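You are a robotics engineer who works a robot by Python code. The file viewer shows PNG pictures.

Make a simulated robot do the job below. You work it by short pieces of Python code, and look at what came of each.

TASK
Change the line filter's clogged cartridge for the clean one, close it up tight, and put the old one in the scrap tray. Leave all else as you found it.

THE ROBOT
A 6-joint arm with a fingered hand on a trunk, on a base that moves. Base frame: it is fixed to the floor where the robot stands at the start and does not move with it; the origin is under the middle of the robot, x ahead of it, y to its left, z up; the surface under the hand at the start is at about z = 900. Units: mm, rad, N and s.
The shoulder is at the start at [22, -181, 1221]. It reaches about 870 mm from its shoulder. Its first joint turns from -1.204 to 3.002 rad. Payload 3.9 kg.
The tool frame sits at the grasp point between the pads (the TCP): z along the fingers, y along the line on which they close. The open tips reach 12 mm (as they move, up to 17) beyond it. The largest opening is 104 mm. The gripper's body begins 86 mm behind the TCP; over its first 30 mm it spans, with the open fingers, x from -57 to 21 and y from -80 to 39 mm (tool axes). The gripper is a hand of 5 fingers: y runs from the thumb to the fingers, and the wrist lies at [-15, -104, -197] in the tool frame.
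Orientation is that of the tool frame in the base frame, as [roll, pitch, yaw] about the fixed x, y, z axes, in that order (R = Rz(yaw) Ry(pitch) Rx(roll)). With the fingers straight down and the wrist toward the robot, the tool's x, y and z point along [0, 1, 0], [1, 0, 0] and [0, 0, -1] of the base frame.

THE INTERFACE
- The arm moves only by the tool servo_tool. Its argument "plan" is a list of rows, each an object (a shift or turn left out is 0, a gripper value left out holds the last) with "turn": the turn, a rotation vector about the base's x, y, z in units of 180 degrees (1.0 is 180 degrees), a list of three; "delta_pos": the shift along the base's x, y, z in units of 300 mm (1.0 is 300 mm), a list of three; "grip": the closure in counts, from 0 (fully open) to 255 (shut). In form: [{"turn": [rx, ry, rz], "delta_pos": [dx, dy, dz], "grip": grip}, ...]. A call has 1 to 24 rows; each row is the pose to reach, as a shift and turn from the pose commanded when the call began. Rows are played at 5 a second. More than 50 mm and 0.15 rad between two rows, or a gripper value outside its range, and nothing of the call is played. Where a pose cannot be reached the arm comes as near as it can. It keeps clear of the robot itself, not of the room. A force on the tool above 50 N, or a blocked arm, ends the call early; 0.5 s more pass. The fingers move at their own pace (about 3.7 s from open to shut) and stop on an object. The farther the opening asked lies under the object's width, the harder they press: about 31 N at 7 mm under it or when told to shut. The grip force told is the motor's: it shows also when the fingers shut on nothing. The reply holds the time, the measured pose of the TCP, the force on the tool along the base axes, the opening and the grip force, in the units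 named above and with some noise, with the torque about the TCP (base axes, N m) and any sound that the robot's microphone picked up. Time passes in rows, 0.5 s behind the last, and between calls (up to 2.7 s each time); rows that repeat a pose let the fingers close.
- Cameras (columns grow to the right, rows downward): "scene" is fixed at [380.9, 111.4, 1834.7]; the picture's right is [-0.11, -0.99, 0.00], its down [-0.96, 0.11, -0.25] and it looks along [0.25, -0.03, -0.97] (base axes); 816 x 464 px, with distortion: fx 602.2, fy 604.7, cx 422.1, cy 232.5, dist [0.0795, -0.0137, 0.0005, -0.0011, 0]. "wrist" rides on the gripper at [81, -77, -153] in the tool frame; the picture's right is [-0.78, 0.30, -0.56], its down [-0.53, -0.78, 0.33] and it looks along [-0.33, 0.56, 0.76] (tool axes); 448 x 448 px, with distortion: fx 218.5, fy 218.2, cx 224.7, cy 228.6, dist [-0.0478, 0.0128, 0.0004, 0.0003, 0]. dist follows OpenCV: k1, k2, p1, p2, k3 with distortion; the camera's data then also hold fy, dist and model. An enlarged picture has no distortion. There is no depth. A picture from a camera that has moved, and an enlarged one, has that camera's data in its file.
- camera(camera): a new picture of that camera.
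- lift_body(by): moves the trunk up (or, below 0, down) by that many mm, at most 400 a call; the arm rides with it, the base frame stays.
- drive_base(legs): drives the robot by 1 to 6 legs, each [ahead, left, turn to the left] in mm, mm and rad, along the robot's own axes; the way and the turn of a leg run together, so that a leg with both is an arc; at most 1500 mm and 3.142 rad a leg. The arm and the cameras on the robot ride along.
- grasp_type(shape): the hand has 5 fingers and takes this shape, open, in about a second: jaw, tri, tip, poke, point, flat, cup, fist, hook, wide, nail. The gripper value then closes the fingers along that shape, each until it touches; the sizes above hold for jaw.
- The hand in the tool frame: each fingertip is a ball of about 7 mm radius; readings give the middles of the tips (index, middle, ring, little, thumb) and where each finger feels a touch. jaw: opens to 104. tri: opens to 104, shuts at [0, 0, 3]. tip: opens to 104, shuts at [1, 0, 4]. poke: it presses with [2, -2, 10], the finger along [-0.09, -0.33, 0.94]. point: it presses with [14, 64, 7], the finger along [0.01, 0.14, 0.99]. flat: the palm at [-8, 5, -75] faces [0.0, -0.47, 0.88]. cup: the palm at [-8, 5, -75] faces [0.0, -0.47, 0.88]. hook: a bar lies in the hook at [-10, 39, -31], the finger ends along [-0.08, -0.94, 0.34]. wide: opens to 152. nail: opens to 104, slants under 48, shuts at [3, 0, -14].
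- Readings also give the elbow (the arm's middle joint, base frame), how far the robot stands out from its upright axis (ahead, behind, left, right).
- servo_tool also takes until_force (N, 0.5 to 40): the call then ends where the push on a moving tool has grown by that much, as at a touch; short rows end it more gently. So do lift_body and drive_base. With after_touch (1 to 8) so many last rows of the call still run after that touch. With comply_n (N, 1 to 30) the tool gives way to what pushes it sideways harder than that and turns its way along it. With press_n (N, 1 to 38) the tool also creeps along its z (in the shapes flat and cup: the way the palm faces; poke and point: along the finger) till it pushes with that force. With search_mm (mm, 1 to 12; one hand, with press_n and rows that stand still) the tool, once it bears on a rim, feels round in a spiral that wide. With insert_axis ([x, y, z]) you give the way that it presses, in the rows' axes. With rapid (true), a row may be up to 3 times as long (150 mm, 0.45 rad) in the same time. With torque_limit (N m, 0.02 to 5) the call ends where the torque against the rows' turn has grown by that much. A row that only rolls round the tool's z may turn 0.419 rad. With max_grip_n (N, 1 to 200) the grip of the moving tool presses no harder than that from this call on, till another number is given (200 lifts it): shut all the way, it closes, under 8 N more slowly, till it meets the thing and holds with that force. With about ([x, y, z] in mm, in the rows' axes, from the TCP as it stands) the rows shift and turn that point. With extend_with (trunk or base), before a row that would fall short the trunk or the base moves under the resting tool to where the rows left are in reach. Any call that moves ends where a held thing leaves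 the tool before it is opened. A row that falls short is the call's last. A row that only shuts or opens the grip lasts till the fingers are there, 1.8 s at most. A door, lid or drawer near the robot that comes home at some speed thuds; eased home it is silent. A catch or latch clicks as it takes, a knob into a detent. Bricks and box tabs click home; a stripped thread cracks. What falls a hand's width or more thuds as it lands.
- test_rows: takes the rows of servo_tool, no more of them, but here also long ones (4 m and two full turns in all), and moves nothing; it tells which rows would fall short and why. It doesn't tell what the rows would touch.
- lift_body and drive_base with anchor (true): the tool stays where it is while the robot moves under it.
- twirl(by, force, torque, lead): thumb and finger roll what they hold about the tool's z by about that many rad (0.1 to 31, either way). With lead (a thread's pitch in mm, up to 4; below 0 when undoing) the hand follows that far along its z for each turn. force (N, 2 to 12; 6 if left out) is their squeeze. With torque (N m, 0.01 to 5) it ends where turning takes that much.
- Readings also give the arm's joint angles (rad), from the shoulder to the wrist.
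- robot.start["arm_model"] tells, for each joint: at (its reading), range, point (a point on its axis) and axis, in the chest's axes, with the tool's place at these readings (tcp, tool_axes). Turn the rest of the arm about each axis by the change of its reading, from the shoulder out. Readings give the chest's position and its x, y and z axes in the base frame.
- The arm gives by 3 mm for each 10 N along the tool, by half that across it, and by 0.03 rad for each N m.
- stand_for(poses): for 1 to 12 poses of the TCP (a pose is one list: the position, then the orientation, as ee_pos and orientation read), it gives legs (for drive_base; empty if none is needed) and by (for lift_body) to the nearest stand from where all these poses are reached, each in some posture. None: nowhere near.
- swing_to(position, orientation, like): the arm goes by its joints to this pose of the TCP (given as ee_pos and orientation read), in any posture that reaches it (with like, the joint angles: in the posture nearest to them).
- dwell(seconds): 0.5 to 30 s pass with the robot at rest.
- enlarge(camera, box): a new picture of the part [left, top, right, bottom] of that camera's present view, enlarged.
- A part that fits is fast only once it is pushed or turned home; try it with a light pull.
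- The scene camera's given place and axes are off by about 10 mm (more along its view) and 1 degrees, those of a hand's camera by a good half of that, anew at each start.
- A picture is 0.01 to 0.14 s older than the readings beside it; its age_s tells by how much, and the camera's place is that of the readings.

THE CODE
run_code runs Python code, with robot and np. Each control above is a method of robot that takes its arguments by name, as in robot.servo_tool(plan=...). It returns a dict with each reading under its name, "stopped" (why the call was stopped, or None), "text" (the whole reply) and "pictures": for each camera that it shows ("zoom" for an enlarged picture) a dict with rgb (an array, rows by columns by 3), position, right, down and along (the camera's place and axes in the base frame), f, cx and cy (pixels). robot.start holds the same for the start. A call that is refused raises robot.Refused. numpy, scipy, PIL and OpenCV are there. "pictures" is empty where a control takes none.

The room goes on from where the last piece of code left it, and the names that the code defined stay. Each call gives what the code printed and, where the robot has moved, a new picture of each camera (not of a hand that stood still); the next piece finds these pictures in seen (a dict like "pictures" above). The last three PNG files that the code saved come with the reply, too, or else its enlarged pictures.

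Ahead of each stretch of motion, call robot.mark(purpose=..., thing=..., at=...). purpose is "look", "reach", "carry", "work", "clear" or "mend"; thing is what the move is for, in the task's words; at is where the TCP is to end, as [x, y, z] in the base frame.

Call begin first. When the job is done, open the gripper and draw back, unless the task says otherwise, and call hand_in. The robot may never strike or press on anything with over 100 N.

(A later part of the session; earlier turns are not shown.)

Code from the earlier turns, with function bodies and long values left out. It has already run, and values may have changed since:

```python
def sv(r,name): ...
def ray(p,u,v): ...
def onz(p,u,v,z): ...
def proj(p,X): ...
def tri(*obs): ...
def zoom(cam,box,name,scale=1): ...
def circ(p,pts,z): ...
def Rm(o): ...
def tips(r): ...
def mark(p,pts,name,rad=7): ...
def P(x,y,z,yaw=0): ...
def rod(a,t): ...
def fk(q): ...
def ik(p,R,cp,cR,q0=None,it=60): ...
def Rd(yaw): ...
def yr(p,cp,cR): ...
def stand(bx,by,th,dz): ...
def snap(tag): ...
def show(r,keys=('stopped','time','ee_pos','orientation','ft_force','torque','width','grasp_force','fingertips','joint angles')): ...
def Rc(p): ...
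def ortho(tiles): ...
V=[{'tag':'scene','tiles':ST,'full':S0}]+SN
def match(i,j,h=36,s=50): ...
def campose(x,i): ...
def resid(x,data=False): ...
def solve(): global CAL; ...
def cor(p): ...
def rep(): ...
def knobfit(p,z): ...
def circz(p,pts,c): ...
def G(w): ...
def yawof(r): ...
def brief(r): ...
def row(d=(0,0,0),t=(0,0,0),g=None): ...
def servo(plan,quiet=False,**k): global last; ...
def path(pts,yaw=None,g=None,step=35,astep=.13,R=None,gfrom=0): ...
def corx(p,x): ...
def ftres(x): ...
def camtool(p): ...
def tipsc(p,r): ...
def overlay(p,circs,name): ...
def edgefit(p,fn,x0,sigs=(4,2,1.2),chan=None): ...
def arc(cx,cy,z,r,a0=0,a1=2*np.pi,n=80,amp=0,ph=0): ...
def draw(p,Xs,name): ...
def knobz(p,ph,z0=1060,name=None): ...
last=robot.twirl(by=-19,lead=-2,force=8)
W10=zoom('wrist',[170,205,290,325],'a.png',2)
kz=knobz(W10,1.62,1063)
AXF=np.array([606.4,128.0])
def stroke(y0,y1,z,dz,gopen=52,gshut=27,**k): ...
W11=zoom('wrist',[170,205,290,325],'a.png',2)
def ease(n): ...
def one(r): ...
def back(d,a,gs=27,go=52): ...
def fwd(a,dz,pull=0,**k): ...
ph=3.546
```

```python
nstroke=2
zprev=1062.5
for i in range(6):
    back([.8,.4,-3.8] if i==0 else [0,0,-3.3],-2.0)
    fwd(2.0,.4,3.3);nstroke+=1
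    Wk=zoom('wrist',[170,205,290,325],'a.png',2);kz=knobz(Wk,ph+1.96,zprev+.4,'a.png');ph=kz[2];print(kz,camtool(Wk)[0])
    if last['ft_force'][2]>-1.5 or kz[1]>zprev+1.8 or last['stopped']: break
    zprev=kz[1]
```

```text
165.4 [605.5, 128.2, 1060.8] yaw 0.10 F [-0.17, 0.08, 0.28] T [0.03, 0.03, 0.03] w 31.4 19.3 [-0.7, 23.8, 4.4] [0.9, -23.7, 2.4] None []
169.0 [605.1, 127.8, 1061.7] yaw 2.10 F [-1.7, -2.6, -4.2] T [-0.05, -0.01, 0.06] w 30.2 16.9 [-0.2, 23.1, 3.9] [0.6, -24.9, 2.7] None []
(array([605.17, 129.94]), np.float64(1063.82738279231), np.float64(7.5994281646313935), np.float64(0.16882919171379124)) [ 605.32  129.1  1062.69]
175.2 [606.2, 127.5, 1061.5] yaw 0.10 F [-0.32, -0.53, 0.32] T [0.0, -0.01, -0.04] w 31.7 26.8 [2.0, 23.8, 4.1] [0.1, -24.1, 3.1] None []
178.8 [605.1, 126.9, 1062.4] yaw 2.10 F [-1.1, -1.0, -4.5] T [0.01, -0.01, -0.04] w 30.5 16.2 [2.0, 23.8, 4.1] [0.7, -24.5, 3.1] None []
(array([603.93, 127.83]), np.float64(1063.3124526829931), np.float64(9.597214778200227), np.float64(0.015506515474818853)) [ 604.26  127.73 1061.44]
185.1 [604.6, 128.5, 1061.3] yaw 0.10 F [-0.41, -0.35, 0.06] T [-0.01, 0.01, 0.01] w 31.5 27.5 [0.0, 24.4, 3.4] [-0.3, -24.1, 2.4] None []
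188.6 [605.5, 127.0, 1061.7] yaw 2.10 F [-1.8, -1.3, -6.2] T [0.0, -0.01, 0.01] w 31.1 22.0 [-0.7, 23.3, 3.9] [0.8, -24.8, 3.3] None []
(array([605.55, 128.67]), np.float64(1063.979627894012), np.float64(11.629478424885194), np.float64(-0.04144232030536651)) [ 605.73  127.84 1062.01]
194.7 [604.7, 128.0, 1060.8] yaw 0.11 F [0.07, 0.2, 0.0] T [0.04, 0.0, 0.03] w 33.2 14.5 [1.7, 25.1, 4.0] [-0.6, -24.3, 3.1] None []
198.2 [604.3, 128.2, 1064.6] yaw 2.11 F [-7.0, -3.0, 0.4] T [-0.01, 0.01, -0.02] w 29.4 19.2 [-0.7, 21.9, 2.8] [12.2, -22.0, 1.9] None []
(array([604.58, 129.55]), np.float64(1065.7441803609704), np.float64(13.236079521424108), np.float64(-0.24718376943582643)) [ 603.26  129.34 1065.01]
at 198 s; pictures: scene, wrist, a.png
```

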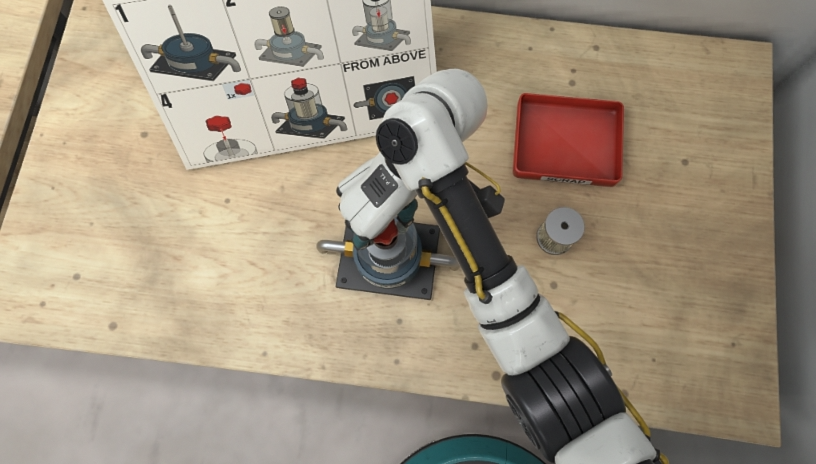

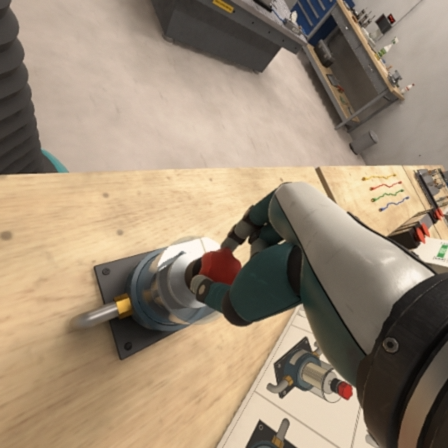

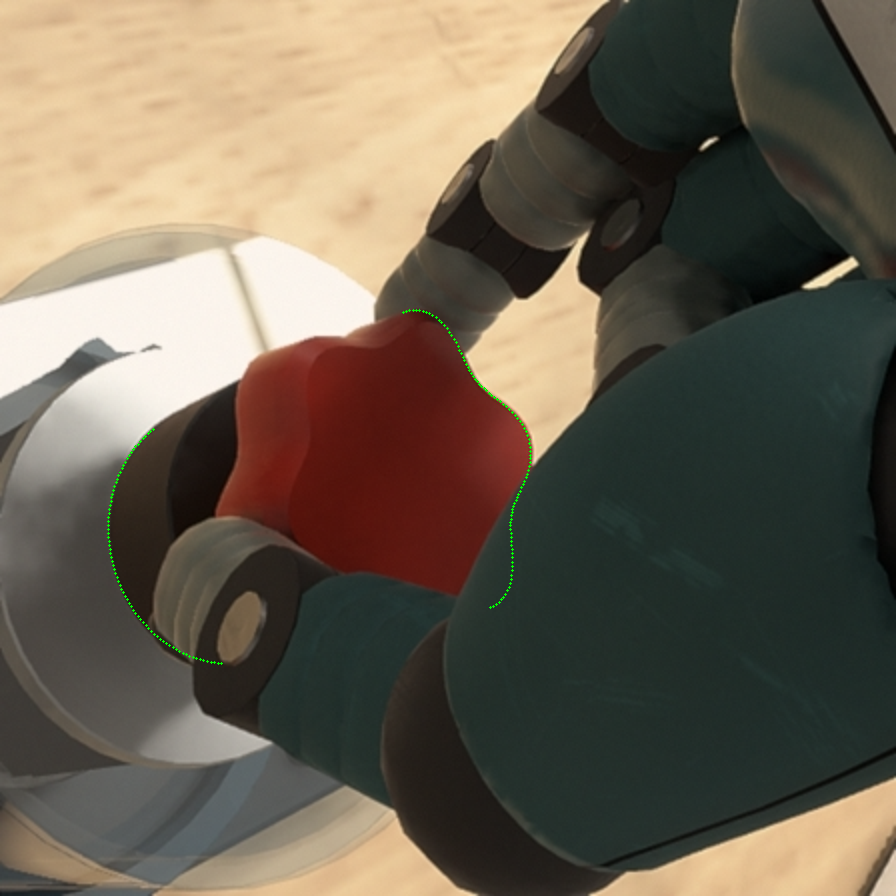

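```python
brief(last)
zoom('scene',[350,205,425,265],'a.png',1);zoom('wrist',[180,225,255,300],'b.png',2);
```

```text
time: 198.2
ee_pos: [604.3, 128.2, 1064.6]
orientation: [3.141, -0.004, -2.602]
ft_force: [-7.0, -3.0, 0.4]
torque: [-0.01, 0.01, -0.02]
width: 29.4
grasp_force: 19.2
fingertips: [[-0.7, 21.9, 2.8], [-8.5, -1.3, -59.5], [-24.9, -5.3, -65.7], [-37.3, -4.8, -70.0], [12.2, -22.0, 1.9]]
touch: [[0.3, 18.5, 3.2], -, -, -, [9.0, -17.8, 1.9]] | yaw 2.110
at 198 s; pictures: a.png, b.png
```

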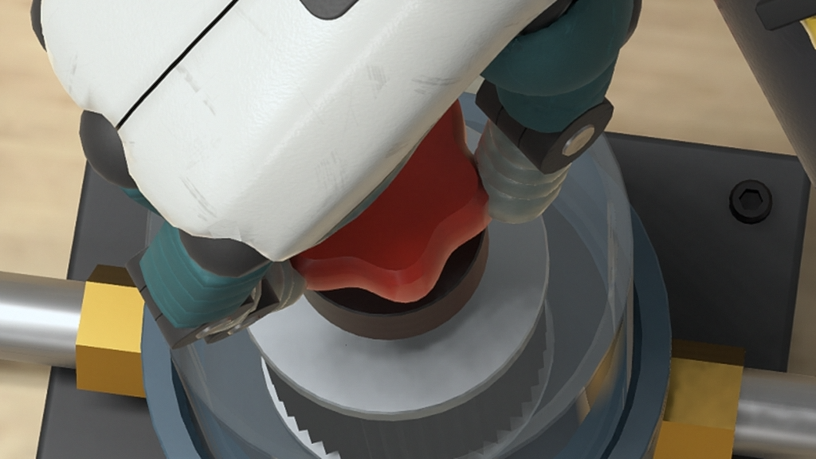

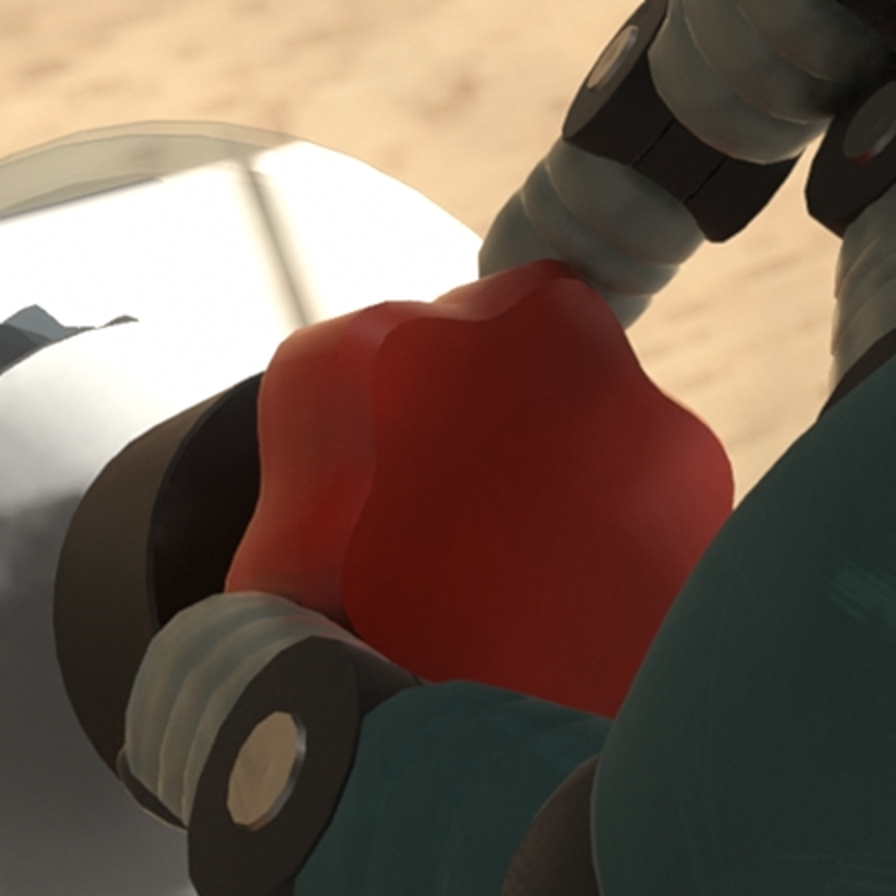

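```python
robot.mark(purpose='mend',thing="line filter's knob",at=[605,128,1062])
servo([row([0,0,-1.5],g=G(31)),row([0,0,-3]),row([0,0,-3]),row([0,0,-3]),row([0,0,-3])],max_grip_n=6)
zoom('scene',[350,205,425,265],'a.png',1);Wk=zoom('wrist',[170,205,290,325],'b.png',2);
```

```text
time: 199.8
ee_pos: [606.0, 127.4, 1059.8]
orientation: [3.142, -0.003, -2.61]
ft_force: [-1.3, -1.2, 1.0]
mean force: [-1.58, -1.74, 1.02]
torque: [-0.03, -0.01, 0.01]
width: 34.8
grasp_force: 6.1
fingertips: [[-1.1, 24.2, 3.7], [-9.7, -4.3, -56.3], [-25.1, -5.9, -63.0], [-36.2, -6.6, -67.9], [6.9, -26.4, 2.3]]
touch: [[-1.6, 18.9, 3.8], -, -, -, [5.4, -20.3, 3.6]] | yaw 2.102
at 200 s; pictures: scene, wrist, a.png, b.png
```

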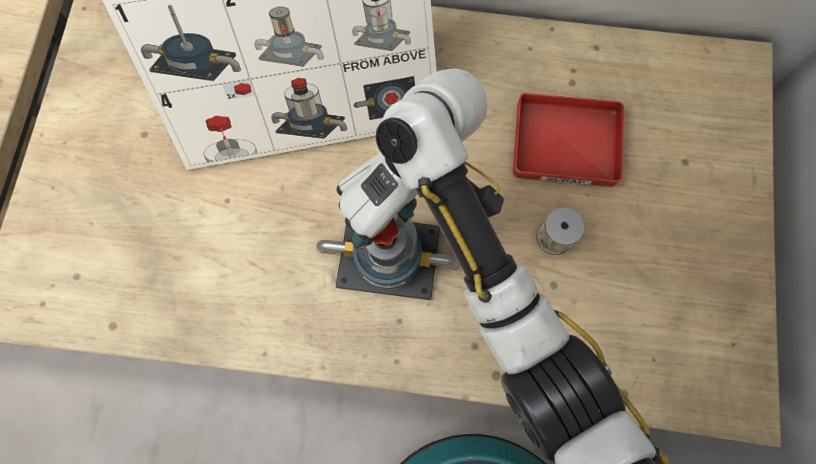

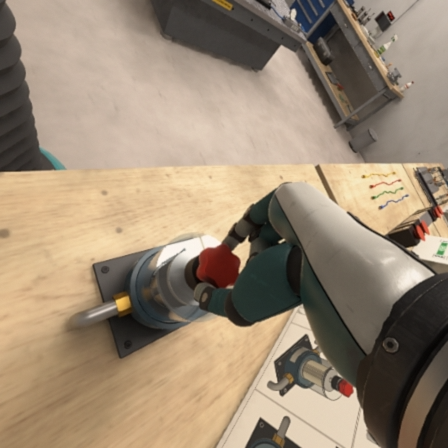

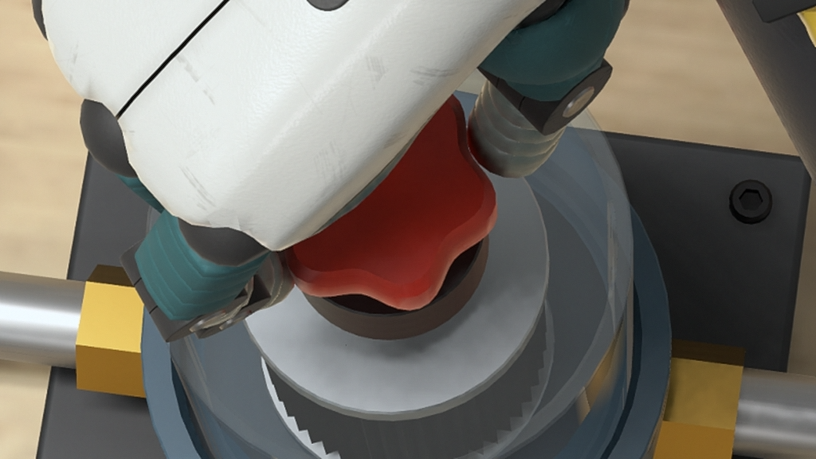

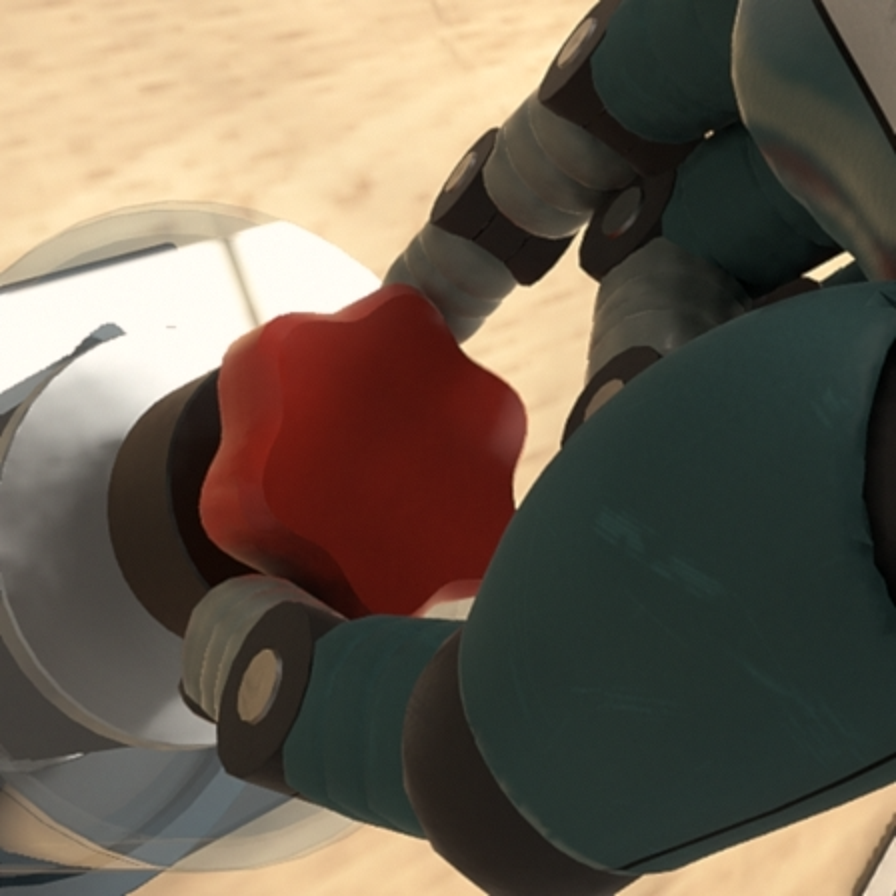

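```python
print(knobz(Wk,13.3,1064))
robot.mark(purpose='carry',thing="line filter's knob",at=[490,40,916])
servo([row([-.4,-.3,z]) for z in (2,5,9,14,20,26)])
zoom('scene',[350,200,425,260],'a.png',1);Wk2=zoom('wrist',[170,205,290,325],'b.png',2);
```

```text
(array([604.82, 128.28]), np.float64(1064.5875765080082), np.float64(13.341991661249544), np.float64(0.28117015400679934))
time: 202.1
ee_pos: [604.6, 128.3, 1087.9]
orientation: [3.142, -0.003, -2.61]
ft_force: [0.3, -0.5, -0.7]
torque: [0.04, -0.01, -0.02]
width: 35.6
grasp_force: 2.7
fingertips: [[-0.2, 25.5, 3.6], [-9.0, -2.0, -54.5], [-25.0, -5.4, -61.5], [-36.2, -6.6, -67.9], [2.8, -24.6, 3.0]]
touch: [[0.4, 19.3, 4.1], -, -, -, [3.0, -18.6, 3.3]] | yaw 2.102
at 202 s; pictures: scene, wrist, a.png, b.png
```

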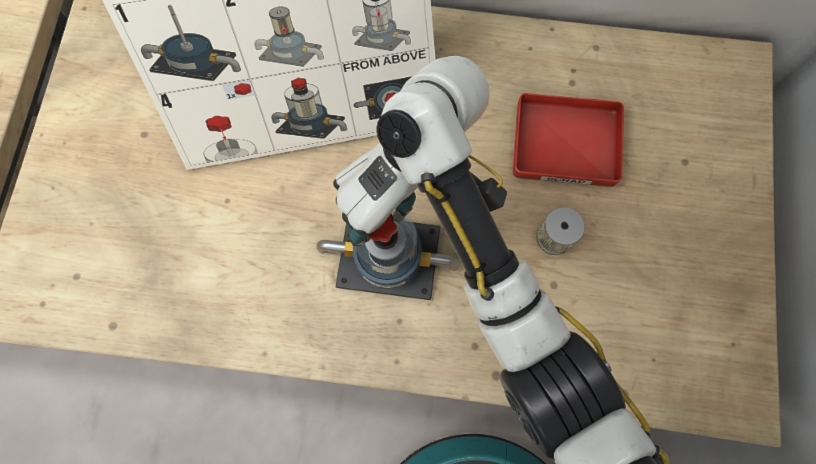

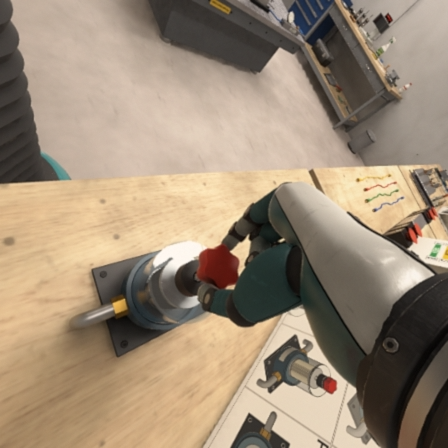

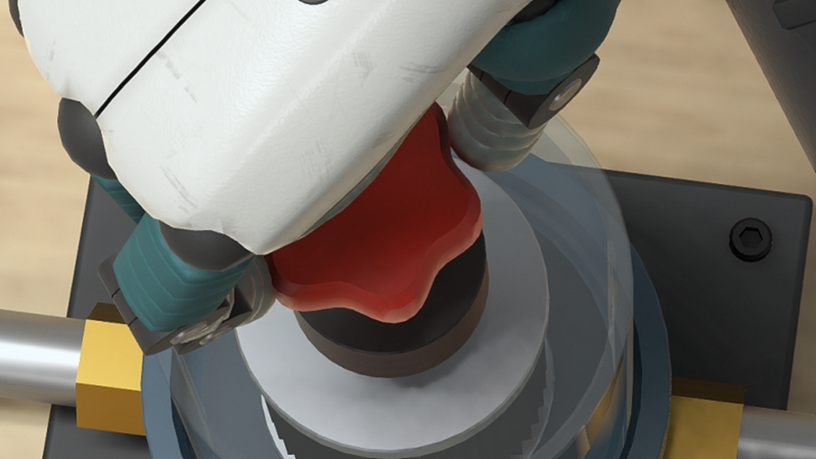

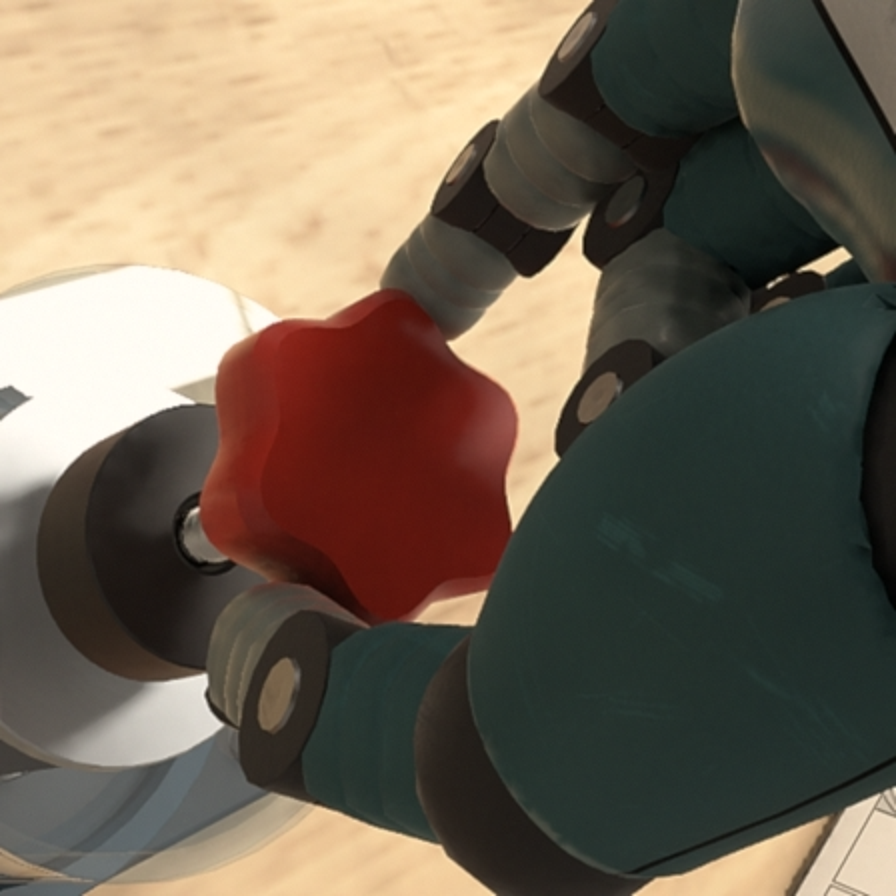

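```python
def test(ps):
    p0=np.array(last['ee_pos']);y0=yawof(last)
    print(robot.test_rows(plan=[row(np.array(p[:3])-p0,[0,0,p[3]-y0]) for p in ps])['text'].split('\n')[0])
test([(560,70,1090,1.6),(500,25,1030,1.1),(480,18,960,.8),(480,18,912,.8)])
test([(605,128,1035,.8),(605,128,1170,.8),(560,20,1150,.7),(505,-65,1060,.6),(495,-75,990,.6)])
test([(605,128,1000,.8),(605,128,1130,.8),(700,-50,1100,.4),(760,-180,1010,.2),(760,-180,955,.2),(611,-141,1020,.4),(611,-141,950,.4)])
```

```text
would fall short: row 1 (row 1: joint 5 at its end (1 is at the shoulder); short by 71.0 mm and 0.489 rad; another posture of the arm reaches the last pose; with extend_with the robot looks for a place from which the rows are in reach)
every row is in reach
every row is in reach
at 202 s; pictures: scene, wrist
```

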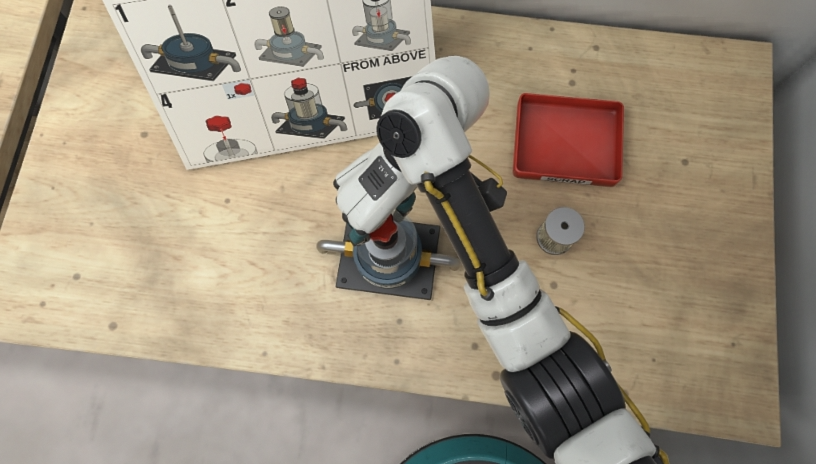

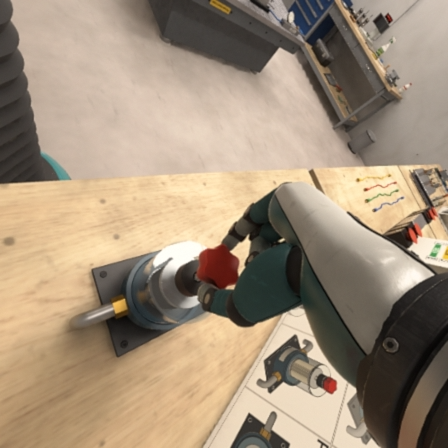

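```python
def go(pts,yaw=None,g=None,**k):
    kk={a:k.pop(a) for a in ('step','astep','R','gfrom') if a in k}
    pl=path(pts,yaw,g,**kk)
    t=robot.test_rows(plan=pl)['text'].split('\n')[0]
    if not t.startswith('every'): raise Exception(t)
    return servo(pl,**k)
robot.mark(purpose='carry',thing="line filter's knob",at=[485,15,914])
go([[612,80,1090],[595,25,1070],[530,10,1000],[490,15,955],[485,15,935]],.8,G(28),step=28)
Wk3=zoom('wrist',[170,205,290,325],'b.png',2);print(camtool(Wk3)[0])
S_r=zoom('scene',[345,200,430,290],'a.png',2)
```

```text
time: 206.3
ee_pos: [484.4, 14.6, 935.6]
orientation: [-3.14, 0.001, 2.368]
ft_force: [-0.3, 1.2, -0.7]
torque: [-0.04, 0.02, -0.02]
width: 36.5
grasp_force: 2.7
fingertips: [[-0.9, 25.5, 4.0], [-9.2, -3.0, -54.9], [-24.9, -4.8, -62.3], [-37.3, -6.0, -66.8], [2.8, -24.6, 3.0]]
touch: [[-0.7, 19.7, 4.3], -, -, -, [3.2, -19.6, 2.9]] | yaw 0.797
[484.74  15.58 936.3 ]
at 206 s; pictures: scene, wrist, b.png, a.png
```

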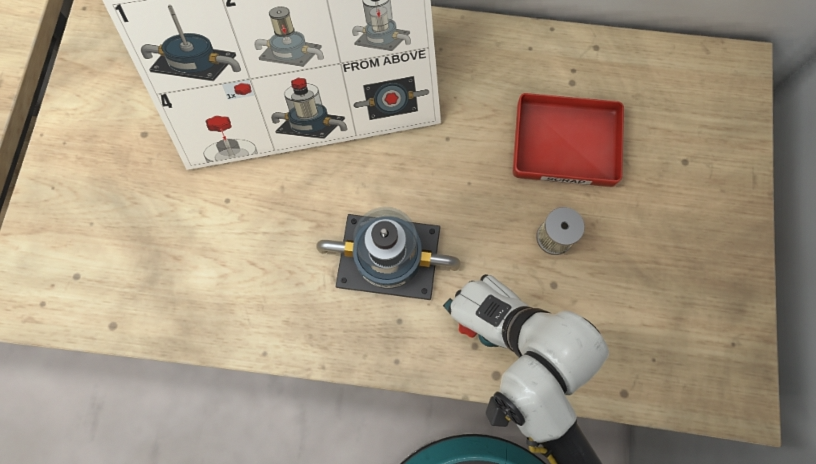

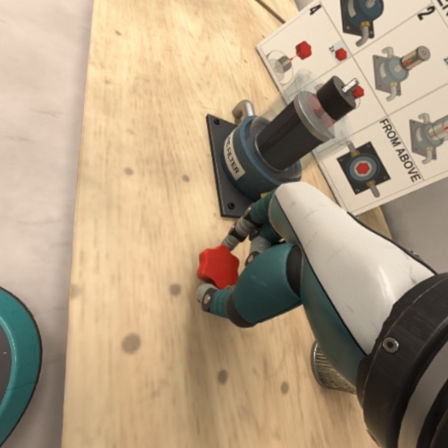

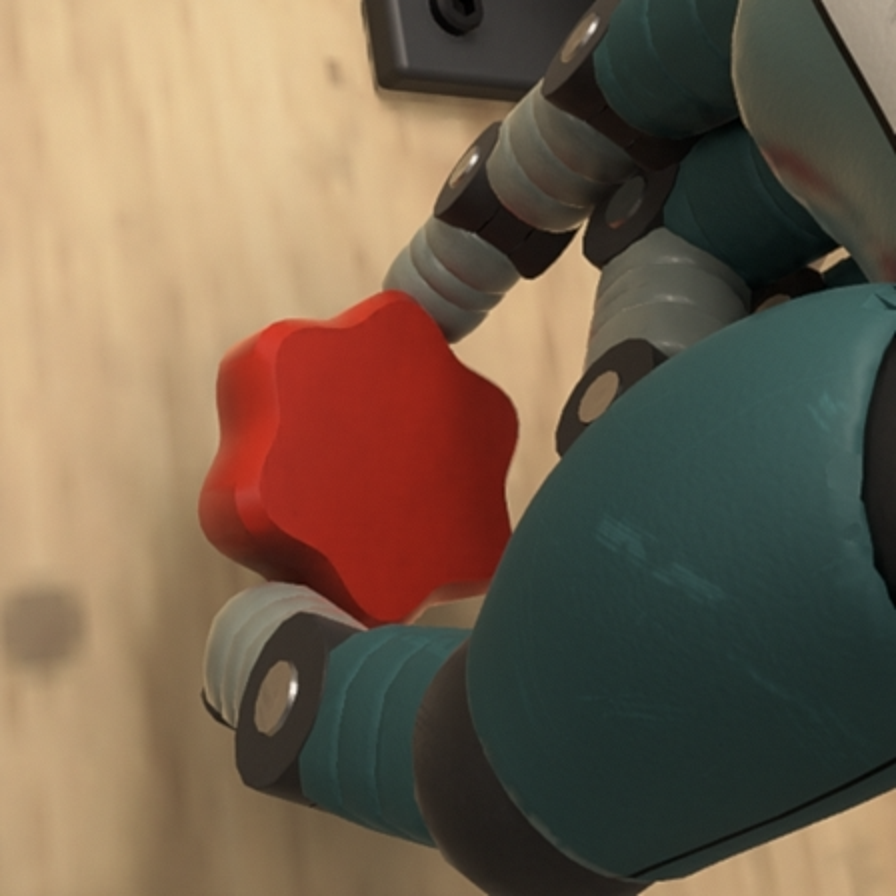

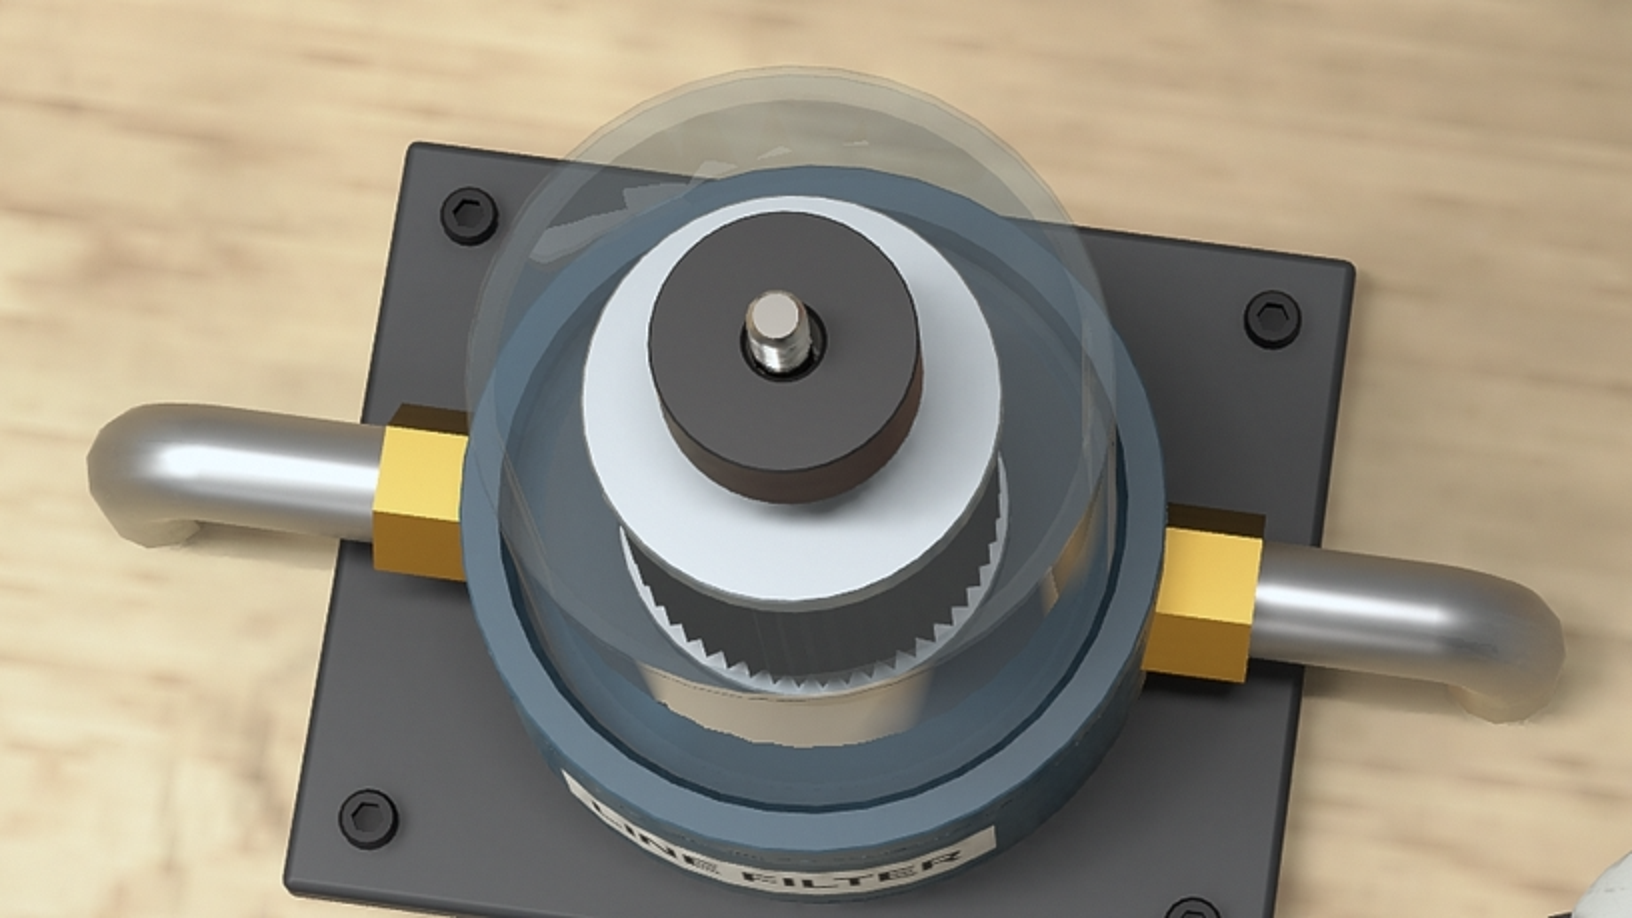

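```python
W_side=zoom('wrist',[215,60,375,220],'a.png',2);W_side2=zoom('wrist',[295,65,370,140],'b.png',2)
d=snap('knob down');V.append(d)
servo([row([0,0,-z]) for z in (5,10,14,17,19,21,23,25,27)],until_force=2)
Wk4=zoom('wrist',[170,205,290,325],'c.png',2);print(camtool(Wk4)[0])
```

```text
time: 208.3
ee_pos: [484.8, 15.3, 915.6]
orientation: [-3.14, 0.0, 2.368]
ft_force: [-0.3, 0.3, 0.8]
torque: [0.01, -0.07, 0.0]
width: 37.3
grasp_force: 2.8
fingertips: [[-0.9, 25.5, 4.0], [-9.2, -3.0, -54.9], [-24.9, -4.8, -62.3], [-37.3, -6.0, -66.8], [2.8, -24.6, 3.0]]
touch: [[-1.5, 20.6, 4.0], -, -, -, [2.8, -18.9, 2.8]]
stopped in row 7: the force on the tool changed by as much as was asked; the commanded pose now lies on the row's line, as far along as the tool got | yaw 0.797
[484.3   16.15 914.91]
at 208 s; pictures: scene, wrist, a.png, b.png, c.png
```

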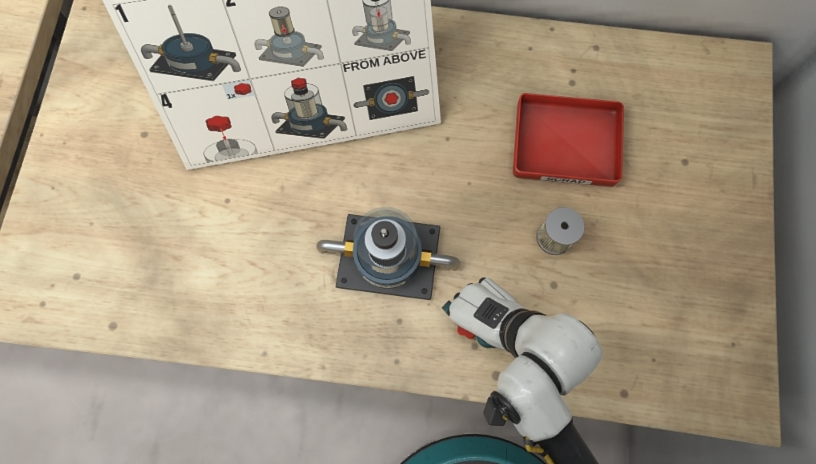

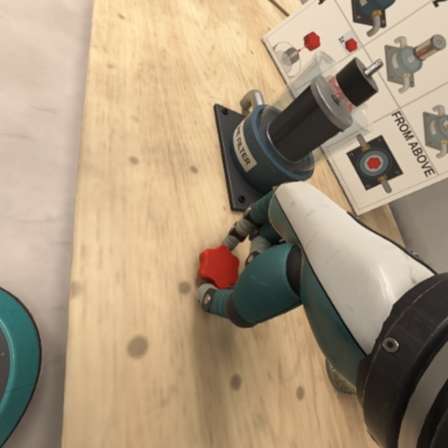

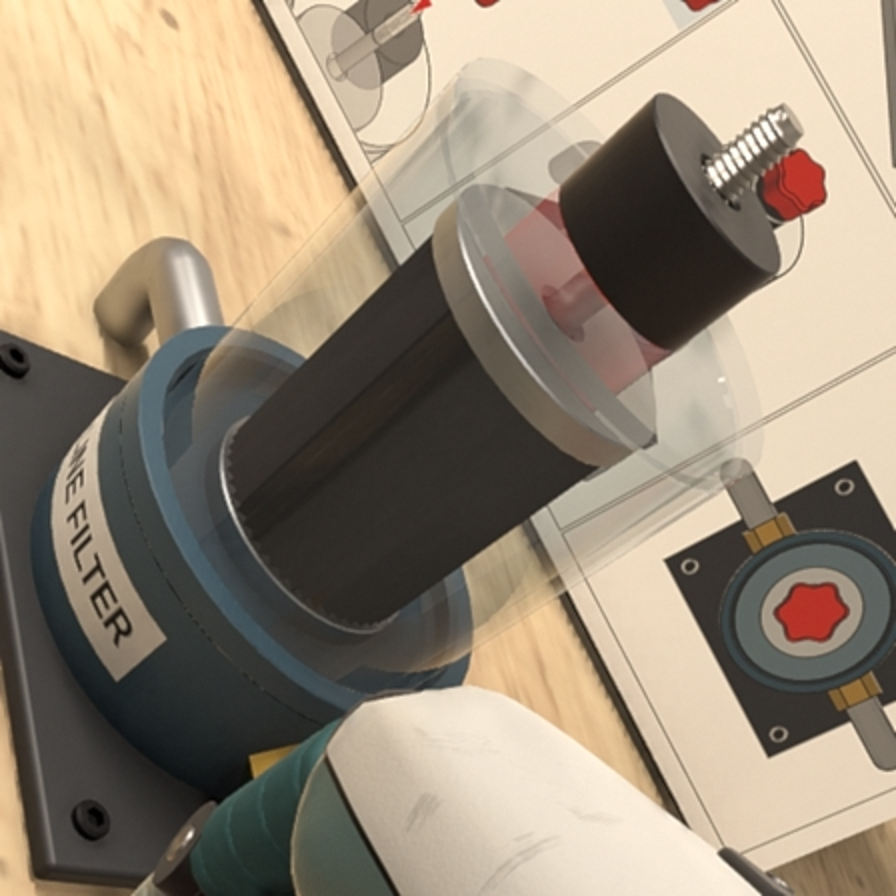

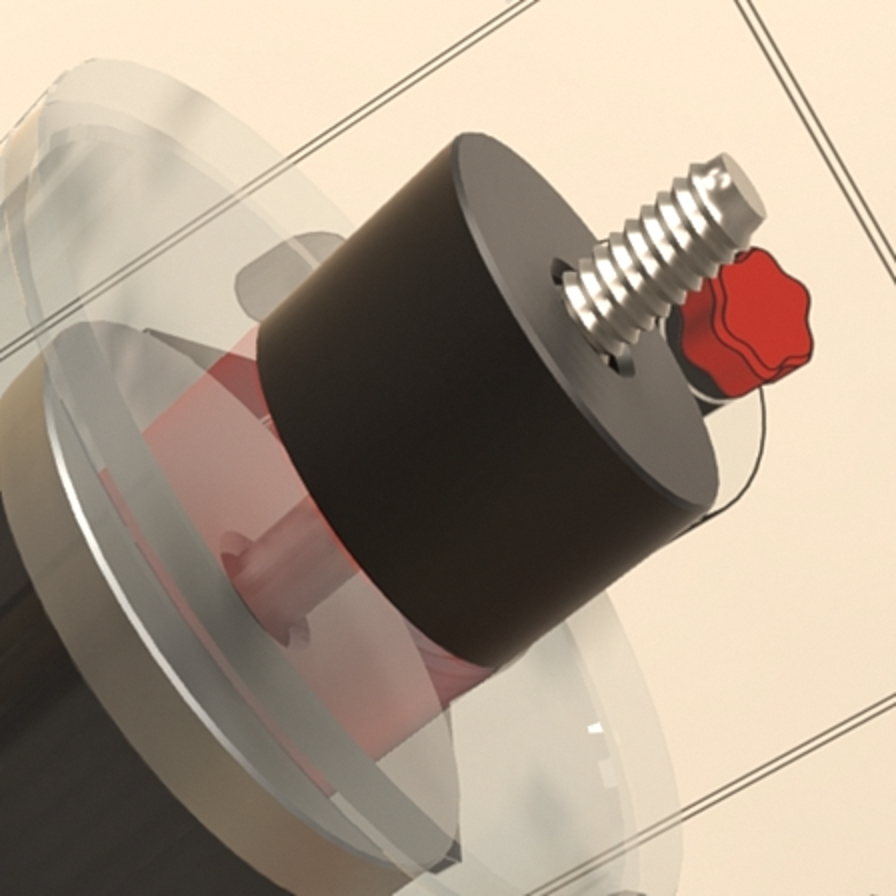

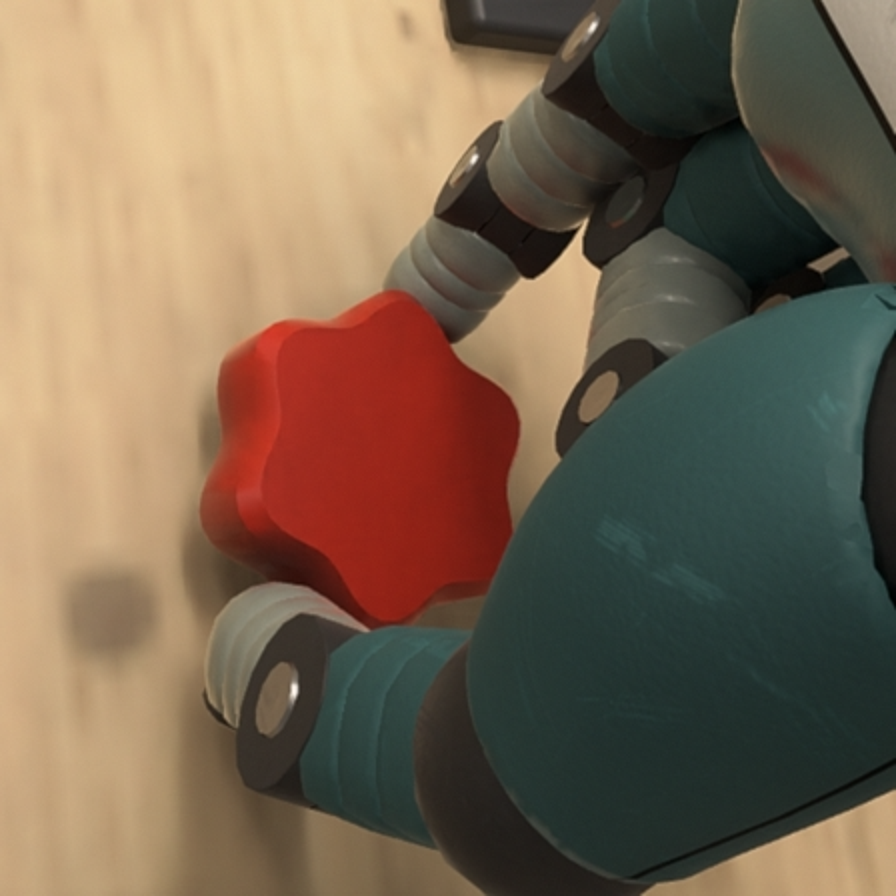

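```python
for i in (0,3,4,5): print(match(i,6))
solve()
print('rod tip',tri((cor(S_r),776,316),(cor(W_side2),745,184)))
print('boss top',tri((cor(S_r),784,340),(cor(W_side2),594,317)))
print('cart top',tri((cor(S_r),792,397),(cor(W_side2),265,588)))
AXF=np.array([605.5,128.2]);w=cor(W_side2)
print('boss bottom',circz(w,[(258,350),(275,430),(330,530),(400,610),(480,665)],AXF),'top',circz(w,[(470,133),(462,200),(540,350),(650,478),(705,510),(718,480),(560,205)],AXF))
w=cor(W_side)
print('head top',circz(w,[(140,400),(155,490),(225,610),(320,700),(200,328)],AXF),'cart bot',circz(w,[(222,480),(250,560),(310,618),(370,632),(240,425)],AXF))
KN=np.array(last['ee_pos'])
robot.mark(purpose='clear',thing="line filter's knob",at=[500,25,1000])
servo([row(g=G(52))]+[row(d) for d in ([0,0,8],[0,0,25],[6,3,52],[15,10,85])])
robot.mark(purpose='reach',thing="line filter's bowl",at=[605.5,128.2,1035])
last=robot.grasp_type(shape='tri');brief(last)
```

```text
58
76
46
66
cal [  5.47   0.26  -1.33  -5.64 -12.17   7.91   9.72  -5.38  -0.96   5.71
   7.82  -4.97  -0.06] 
sd  [0.27 0.31 0.66 0.96 0.76 1.12 1.11 0.9  0.89 1.18 1.01 1.34 0.76] 
views [[-0.2   0.79 -0.22  1.16  0.41 -0.42]
 [-0.01 -0.07  0.1   1.34 -0.33 -1.04]
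 [ 0.29  0.25 -0.3  -0.05  0.34  0.58]
 [ 0.07 -0.27  0.05 -0.88 -0.15 -0.01]
 [-0.07 -0.13  1.08 -0.91 -0.99 -0.62]
 [-0.09 -0.56 -0.7  -0.24  0.17  1.5 ]] med 0.11048238917251041
rod tip (array([ 604.87,  127.93, 1057.02]), [0.0, 0.0])
boss top (array([ 604.77,  127.52, 1045.09]), [0.0, 0.0])
cart top (array([ 604.71,  128.  , 1015.23]), [0.0, 0.0])
boss bottom (array([1026.54,   17.23]), np.float64(0.37825694602539883)) top (array([1044.44,   17.59]), np.float64(0.7893908189882062))
head top (array([1093.28,  255.45]), np.float64(1.0919336546066916e-09)) cart bot (array([1093.28,  255.45]), np.float64(1.1368683772161603e-13))
time: 210.7
ee_pos: [499.3, 24.4, 1002.5]
orientation: [-3.14, 0.0, 2.368]
ft_force: [0.2, -0.6, -0.1]
torque: [-0.02, 0.0, -0.06]
width: 51.3
grasp_force: 0.0
fingertips: [[-0.5, 32.0, 3.8], [-9.5, -2.8, -47.7], [-24.5, -7.3, -55.3], [-35.7, -9.3, -61.5], [0.0, -34.0, 3.7]] | yaw 0.797
time: 211.6
ee_pos: [499.4, 24.0, 1002.1]
orientation: [-3.139, 0.0, 2.369]
ft_force: [0.9, -0.5, -0.2]
torque: [-0.03, -0.01, 0.0]
width: 93.8
grasp_force: 0.0
fingertips: [[8.5, 57.7, 2.9], [-9.7, 54.9, 4.0], [-24.5, -7.3, -55.3], [-35.7, -9.3, -61.5], [-0.4, -60.0, 2.2]] | yaw 0.798
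at 212 s; pictures: scene, wrist
```

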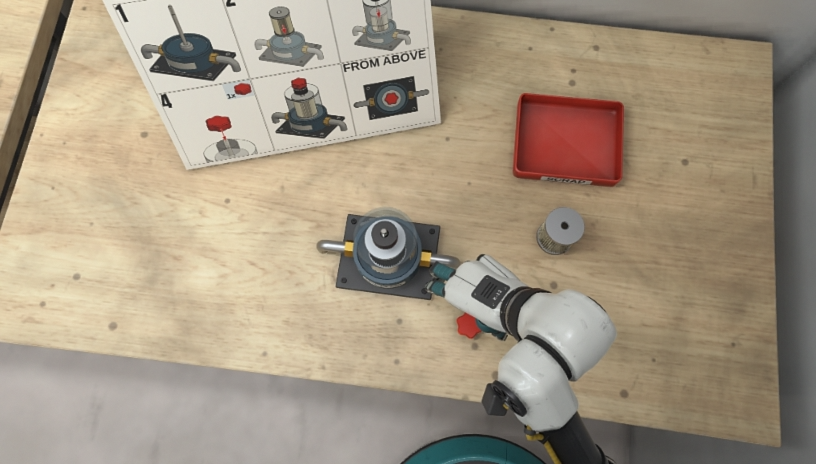

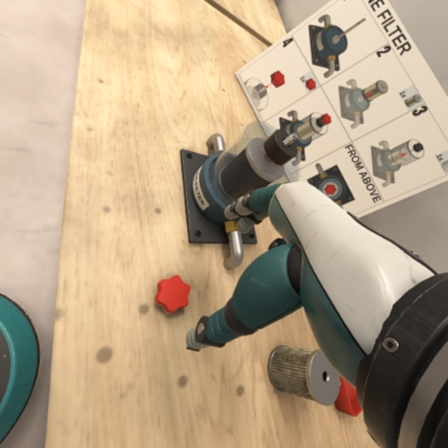

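```python
AXF=np.array([605.2,128.0])
go([[512,28,1055],[555,65,1088],[597,118,1086],[*AXF,1068],[*AXF,1043]],.8,G(56),step=30)
Wb=zoom('wrist',[160,205,290,335],'a.png',2);print(camtool(Wb)[0])
overlay(Wb,[(*AXF,1057,3),(*AXF,1044.5,17.3),(*AXF,1026.5,17.3)],'a.png')
```

```text
time: 216.7
ee_pos: [606.4, 128.8, 1040.7]
orientation: [-3.139, 0.0, 2.367]
ft_force: [0.0, -0.2, 1.4]
torque: [0.02, 0.0, -0.02]
width: 56.3
grasp_force: 0.0
fingertips: [[9.0, 34.6, 3.8], [-8.1, 34.7, 3.8], [-24.5, -7.3, -55.3], [-36.4, -7.4, -61.9], [-0.1, -35.8, 3.0]] | yaw 0.796
[ 606.8   129.77 1041.2 ]
at 217 s; pictures: scene, wrist, a.png
```

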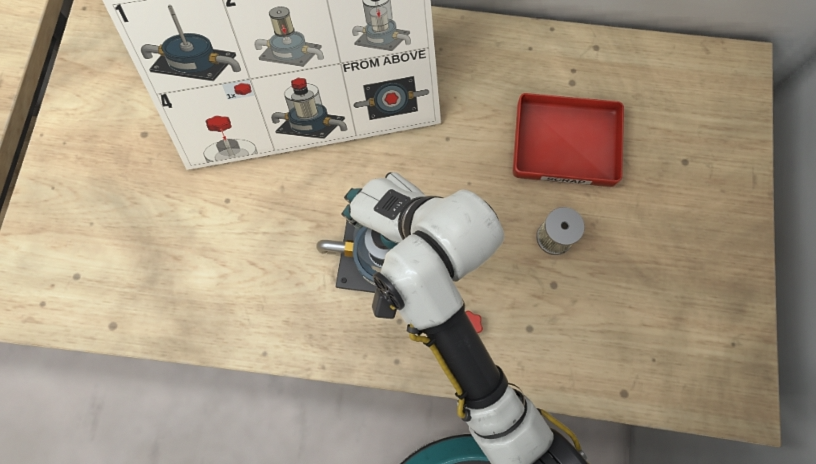

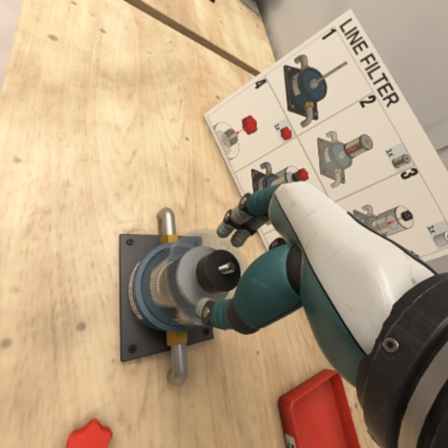

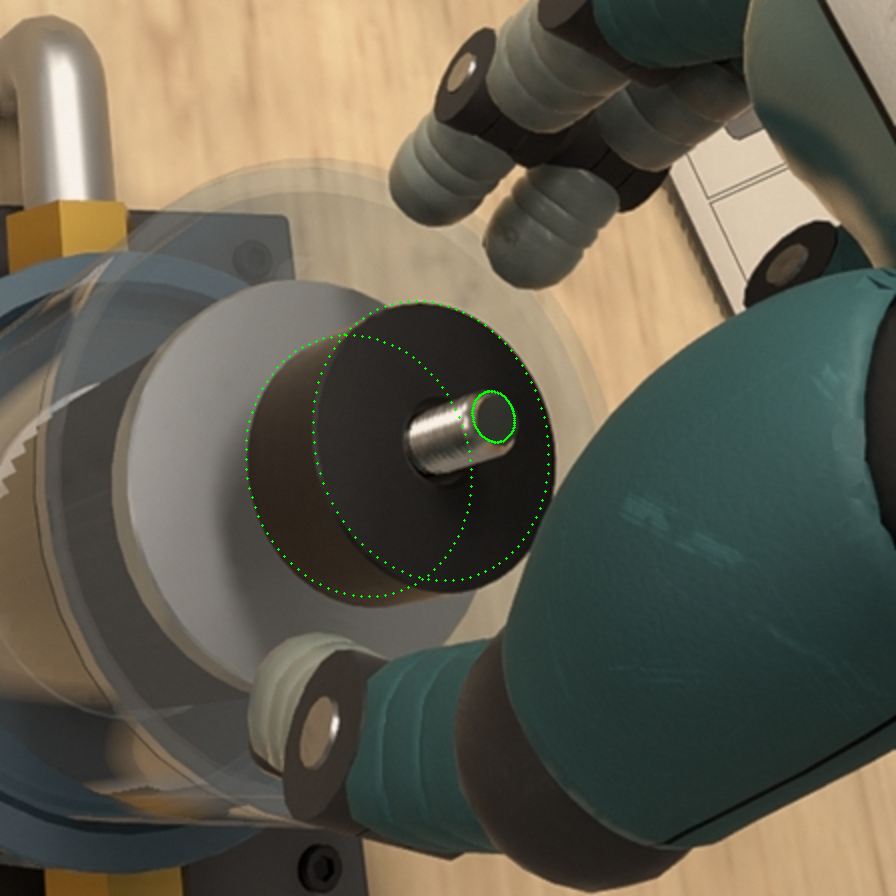

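```python
d=[-.7,-.8,-2]
servo([row(d,g=G(20)),row(d),row(d)],max_grip_n=12)
Wb1=zoom('wrist',[160,205,290,335],'a.png',2);print(camtool(Wb1)[0]);Rb1=last
Wb1w=zoom('wrist',[110,190,290,370],'b.png',2)
```

```text
time: 217.8
ee_pos: [605.7, 127.4, 1038.6]
orientation: [-3.139, 0.0, 2.367]
ft_force: [0.0, 0.2, -0.6]
mean force: [0.1, -0.13, -0.01]
torque: [0.02, -0.02, 0.01]
width: 29.9
grasp_force: 11.9
fingertips: [[9.2, 20.3, 4.4], [-8.7, 21.0, 4.3], [-25.2, -7.3, -57.9], [-36.2, -8.5, -65.1], [0.8, -22.8, 2.7]]
touch: [[6.5, 16.1, 3.8], [-7.4, 15.6, 3.4], -, -, [-0.9, -18.1, 3.1]] | yaw 0.796
[ 605.61  129.91 1038.23]
at 218 s; pictures: scene, wrist, a.png, b.png
```

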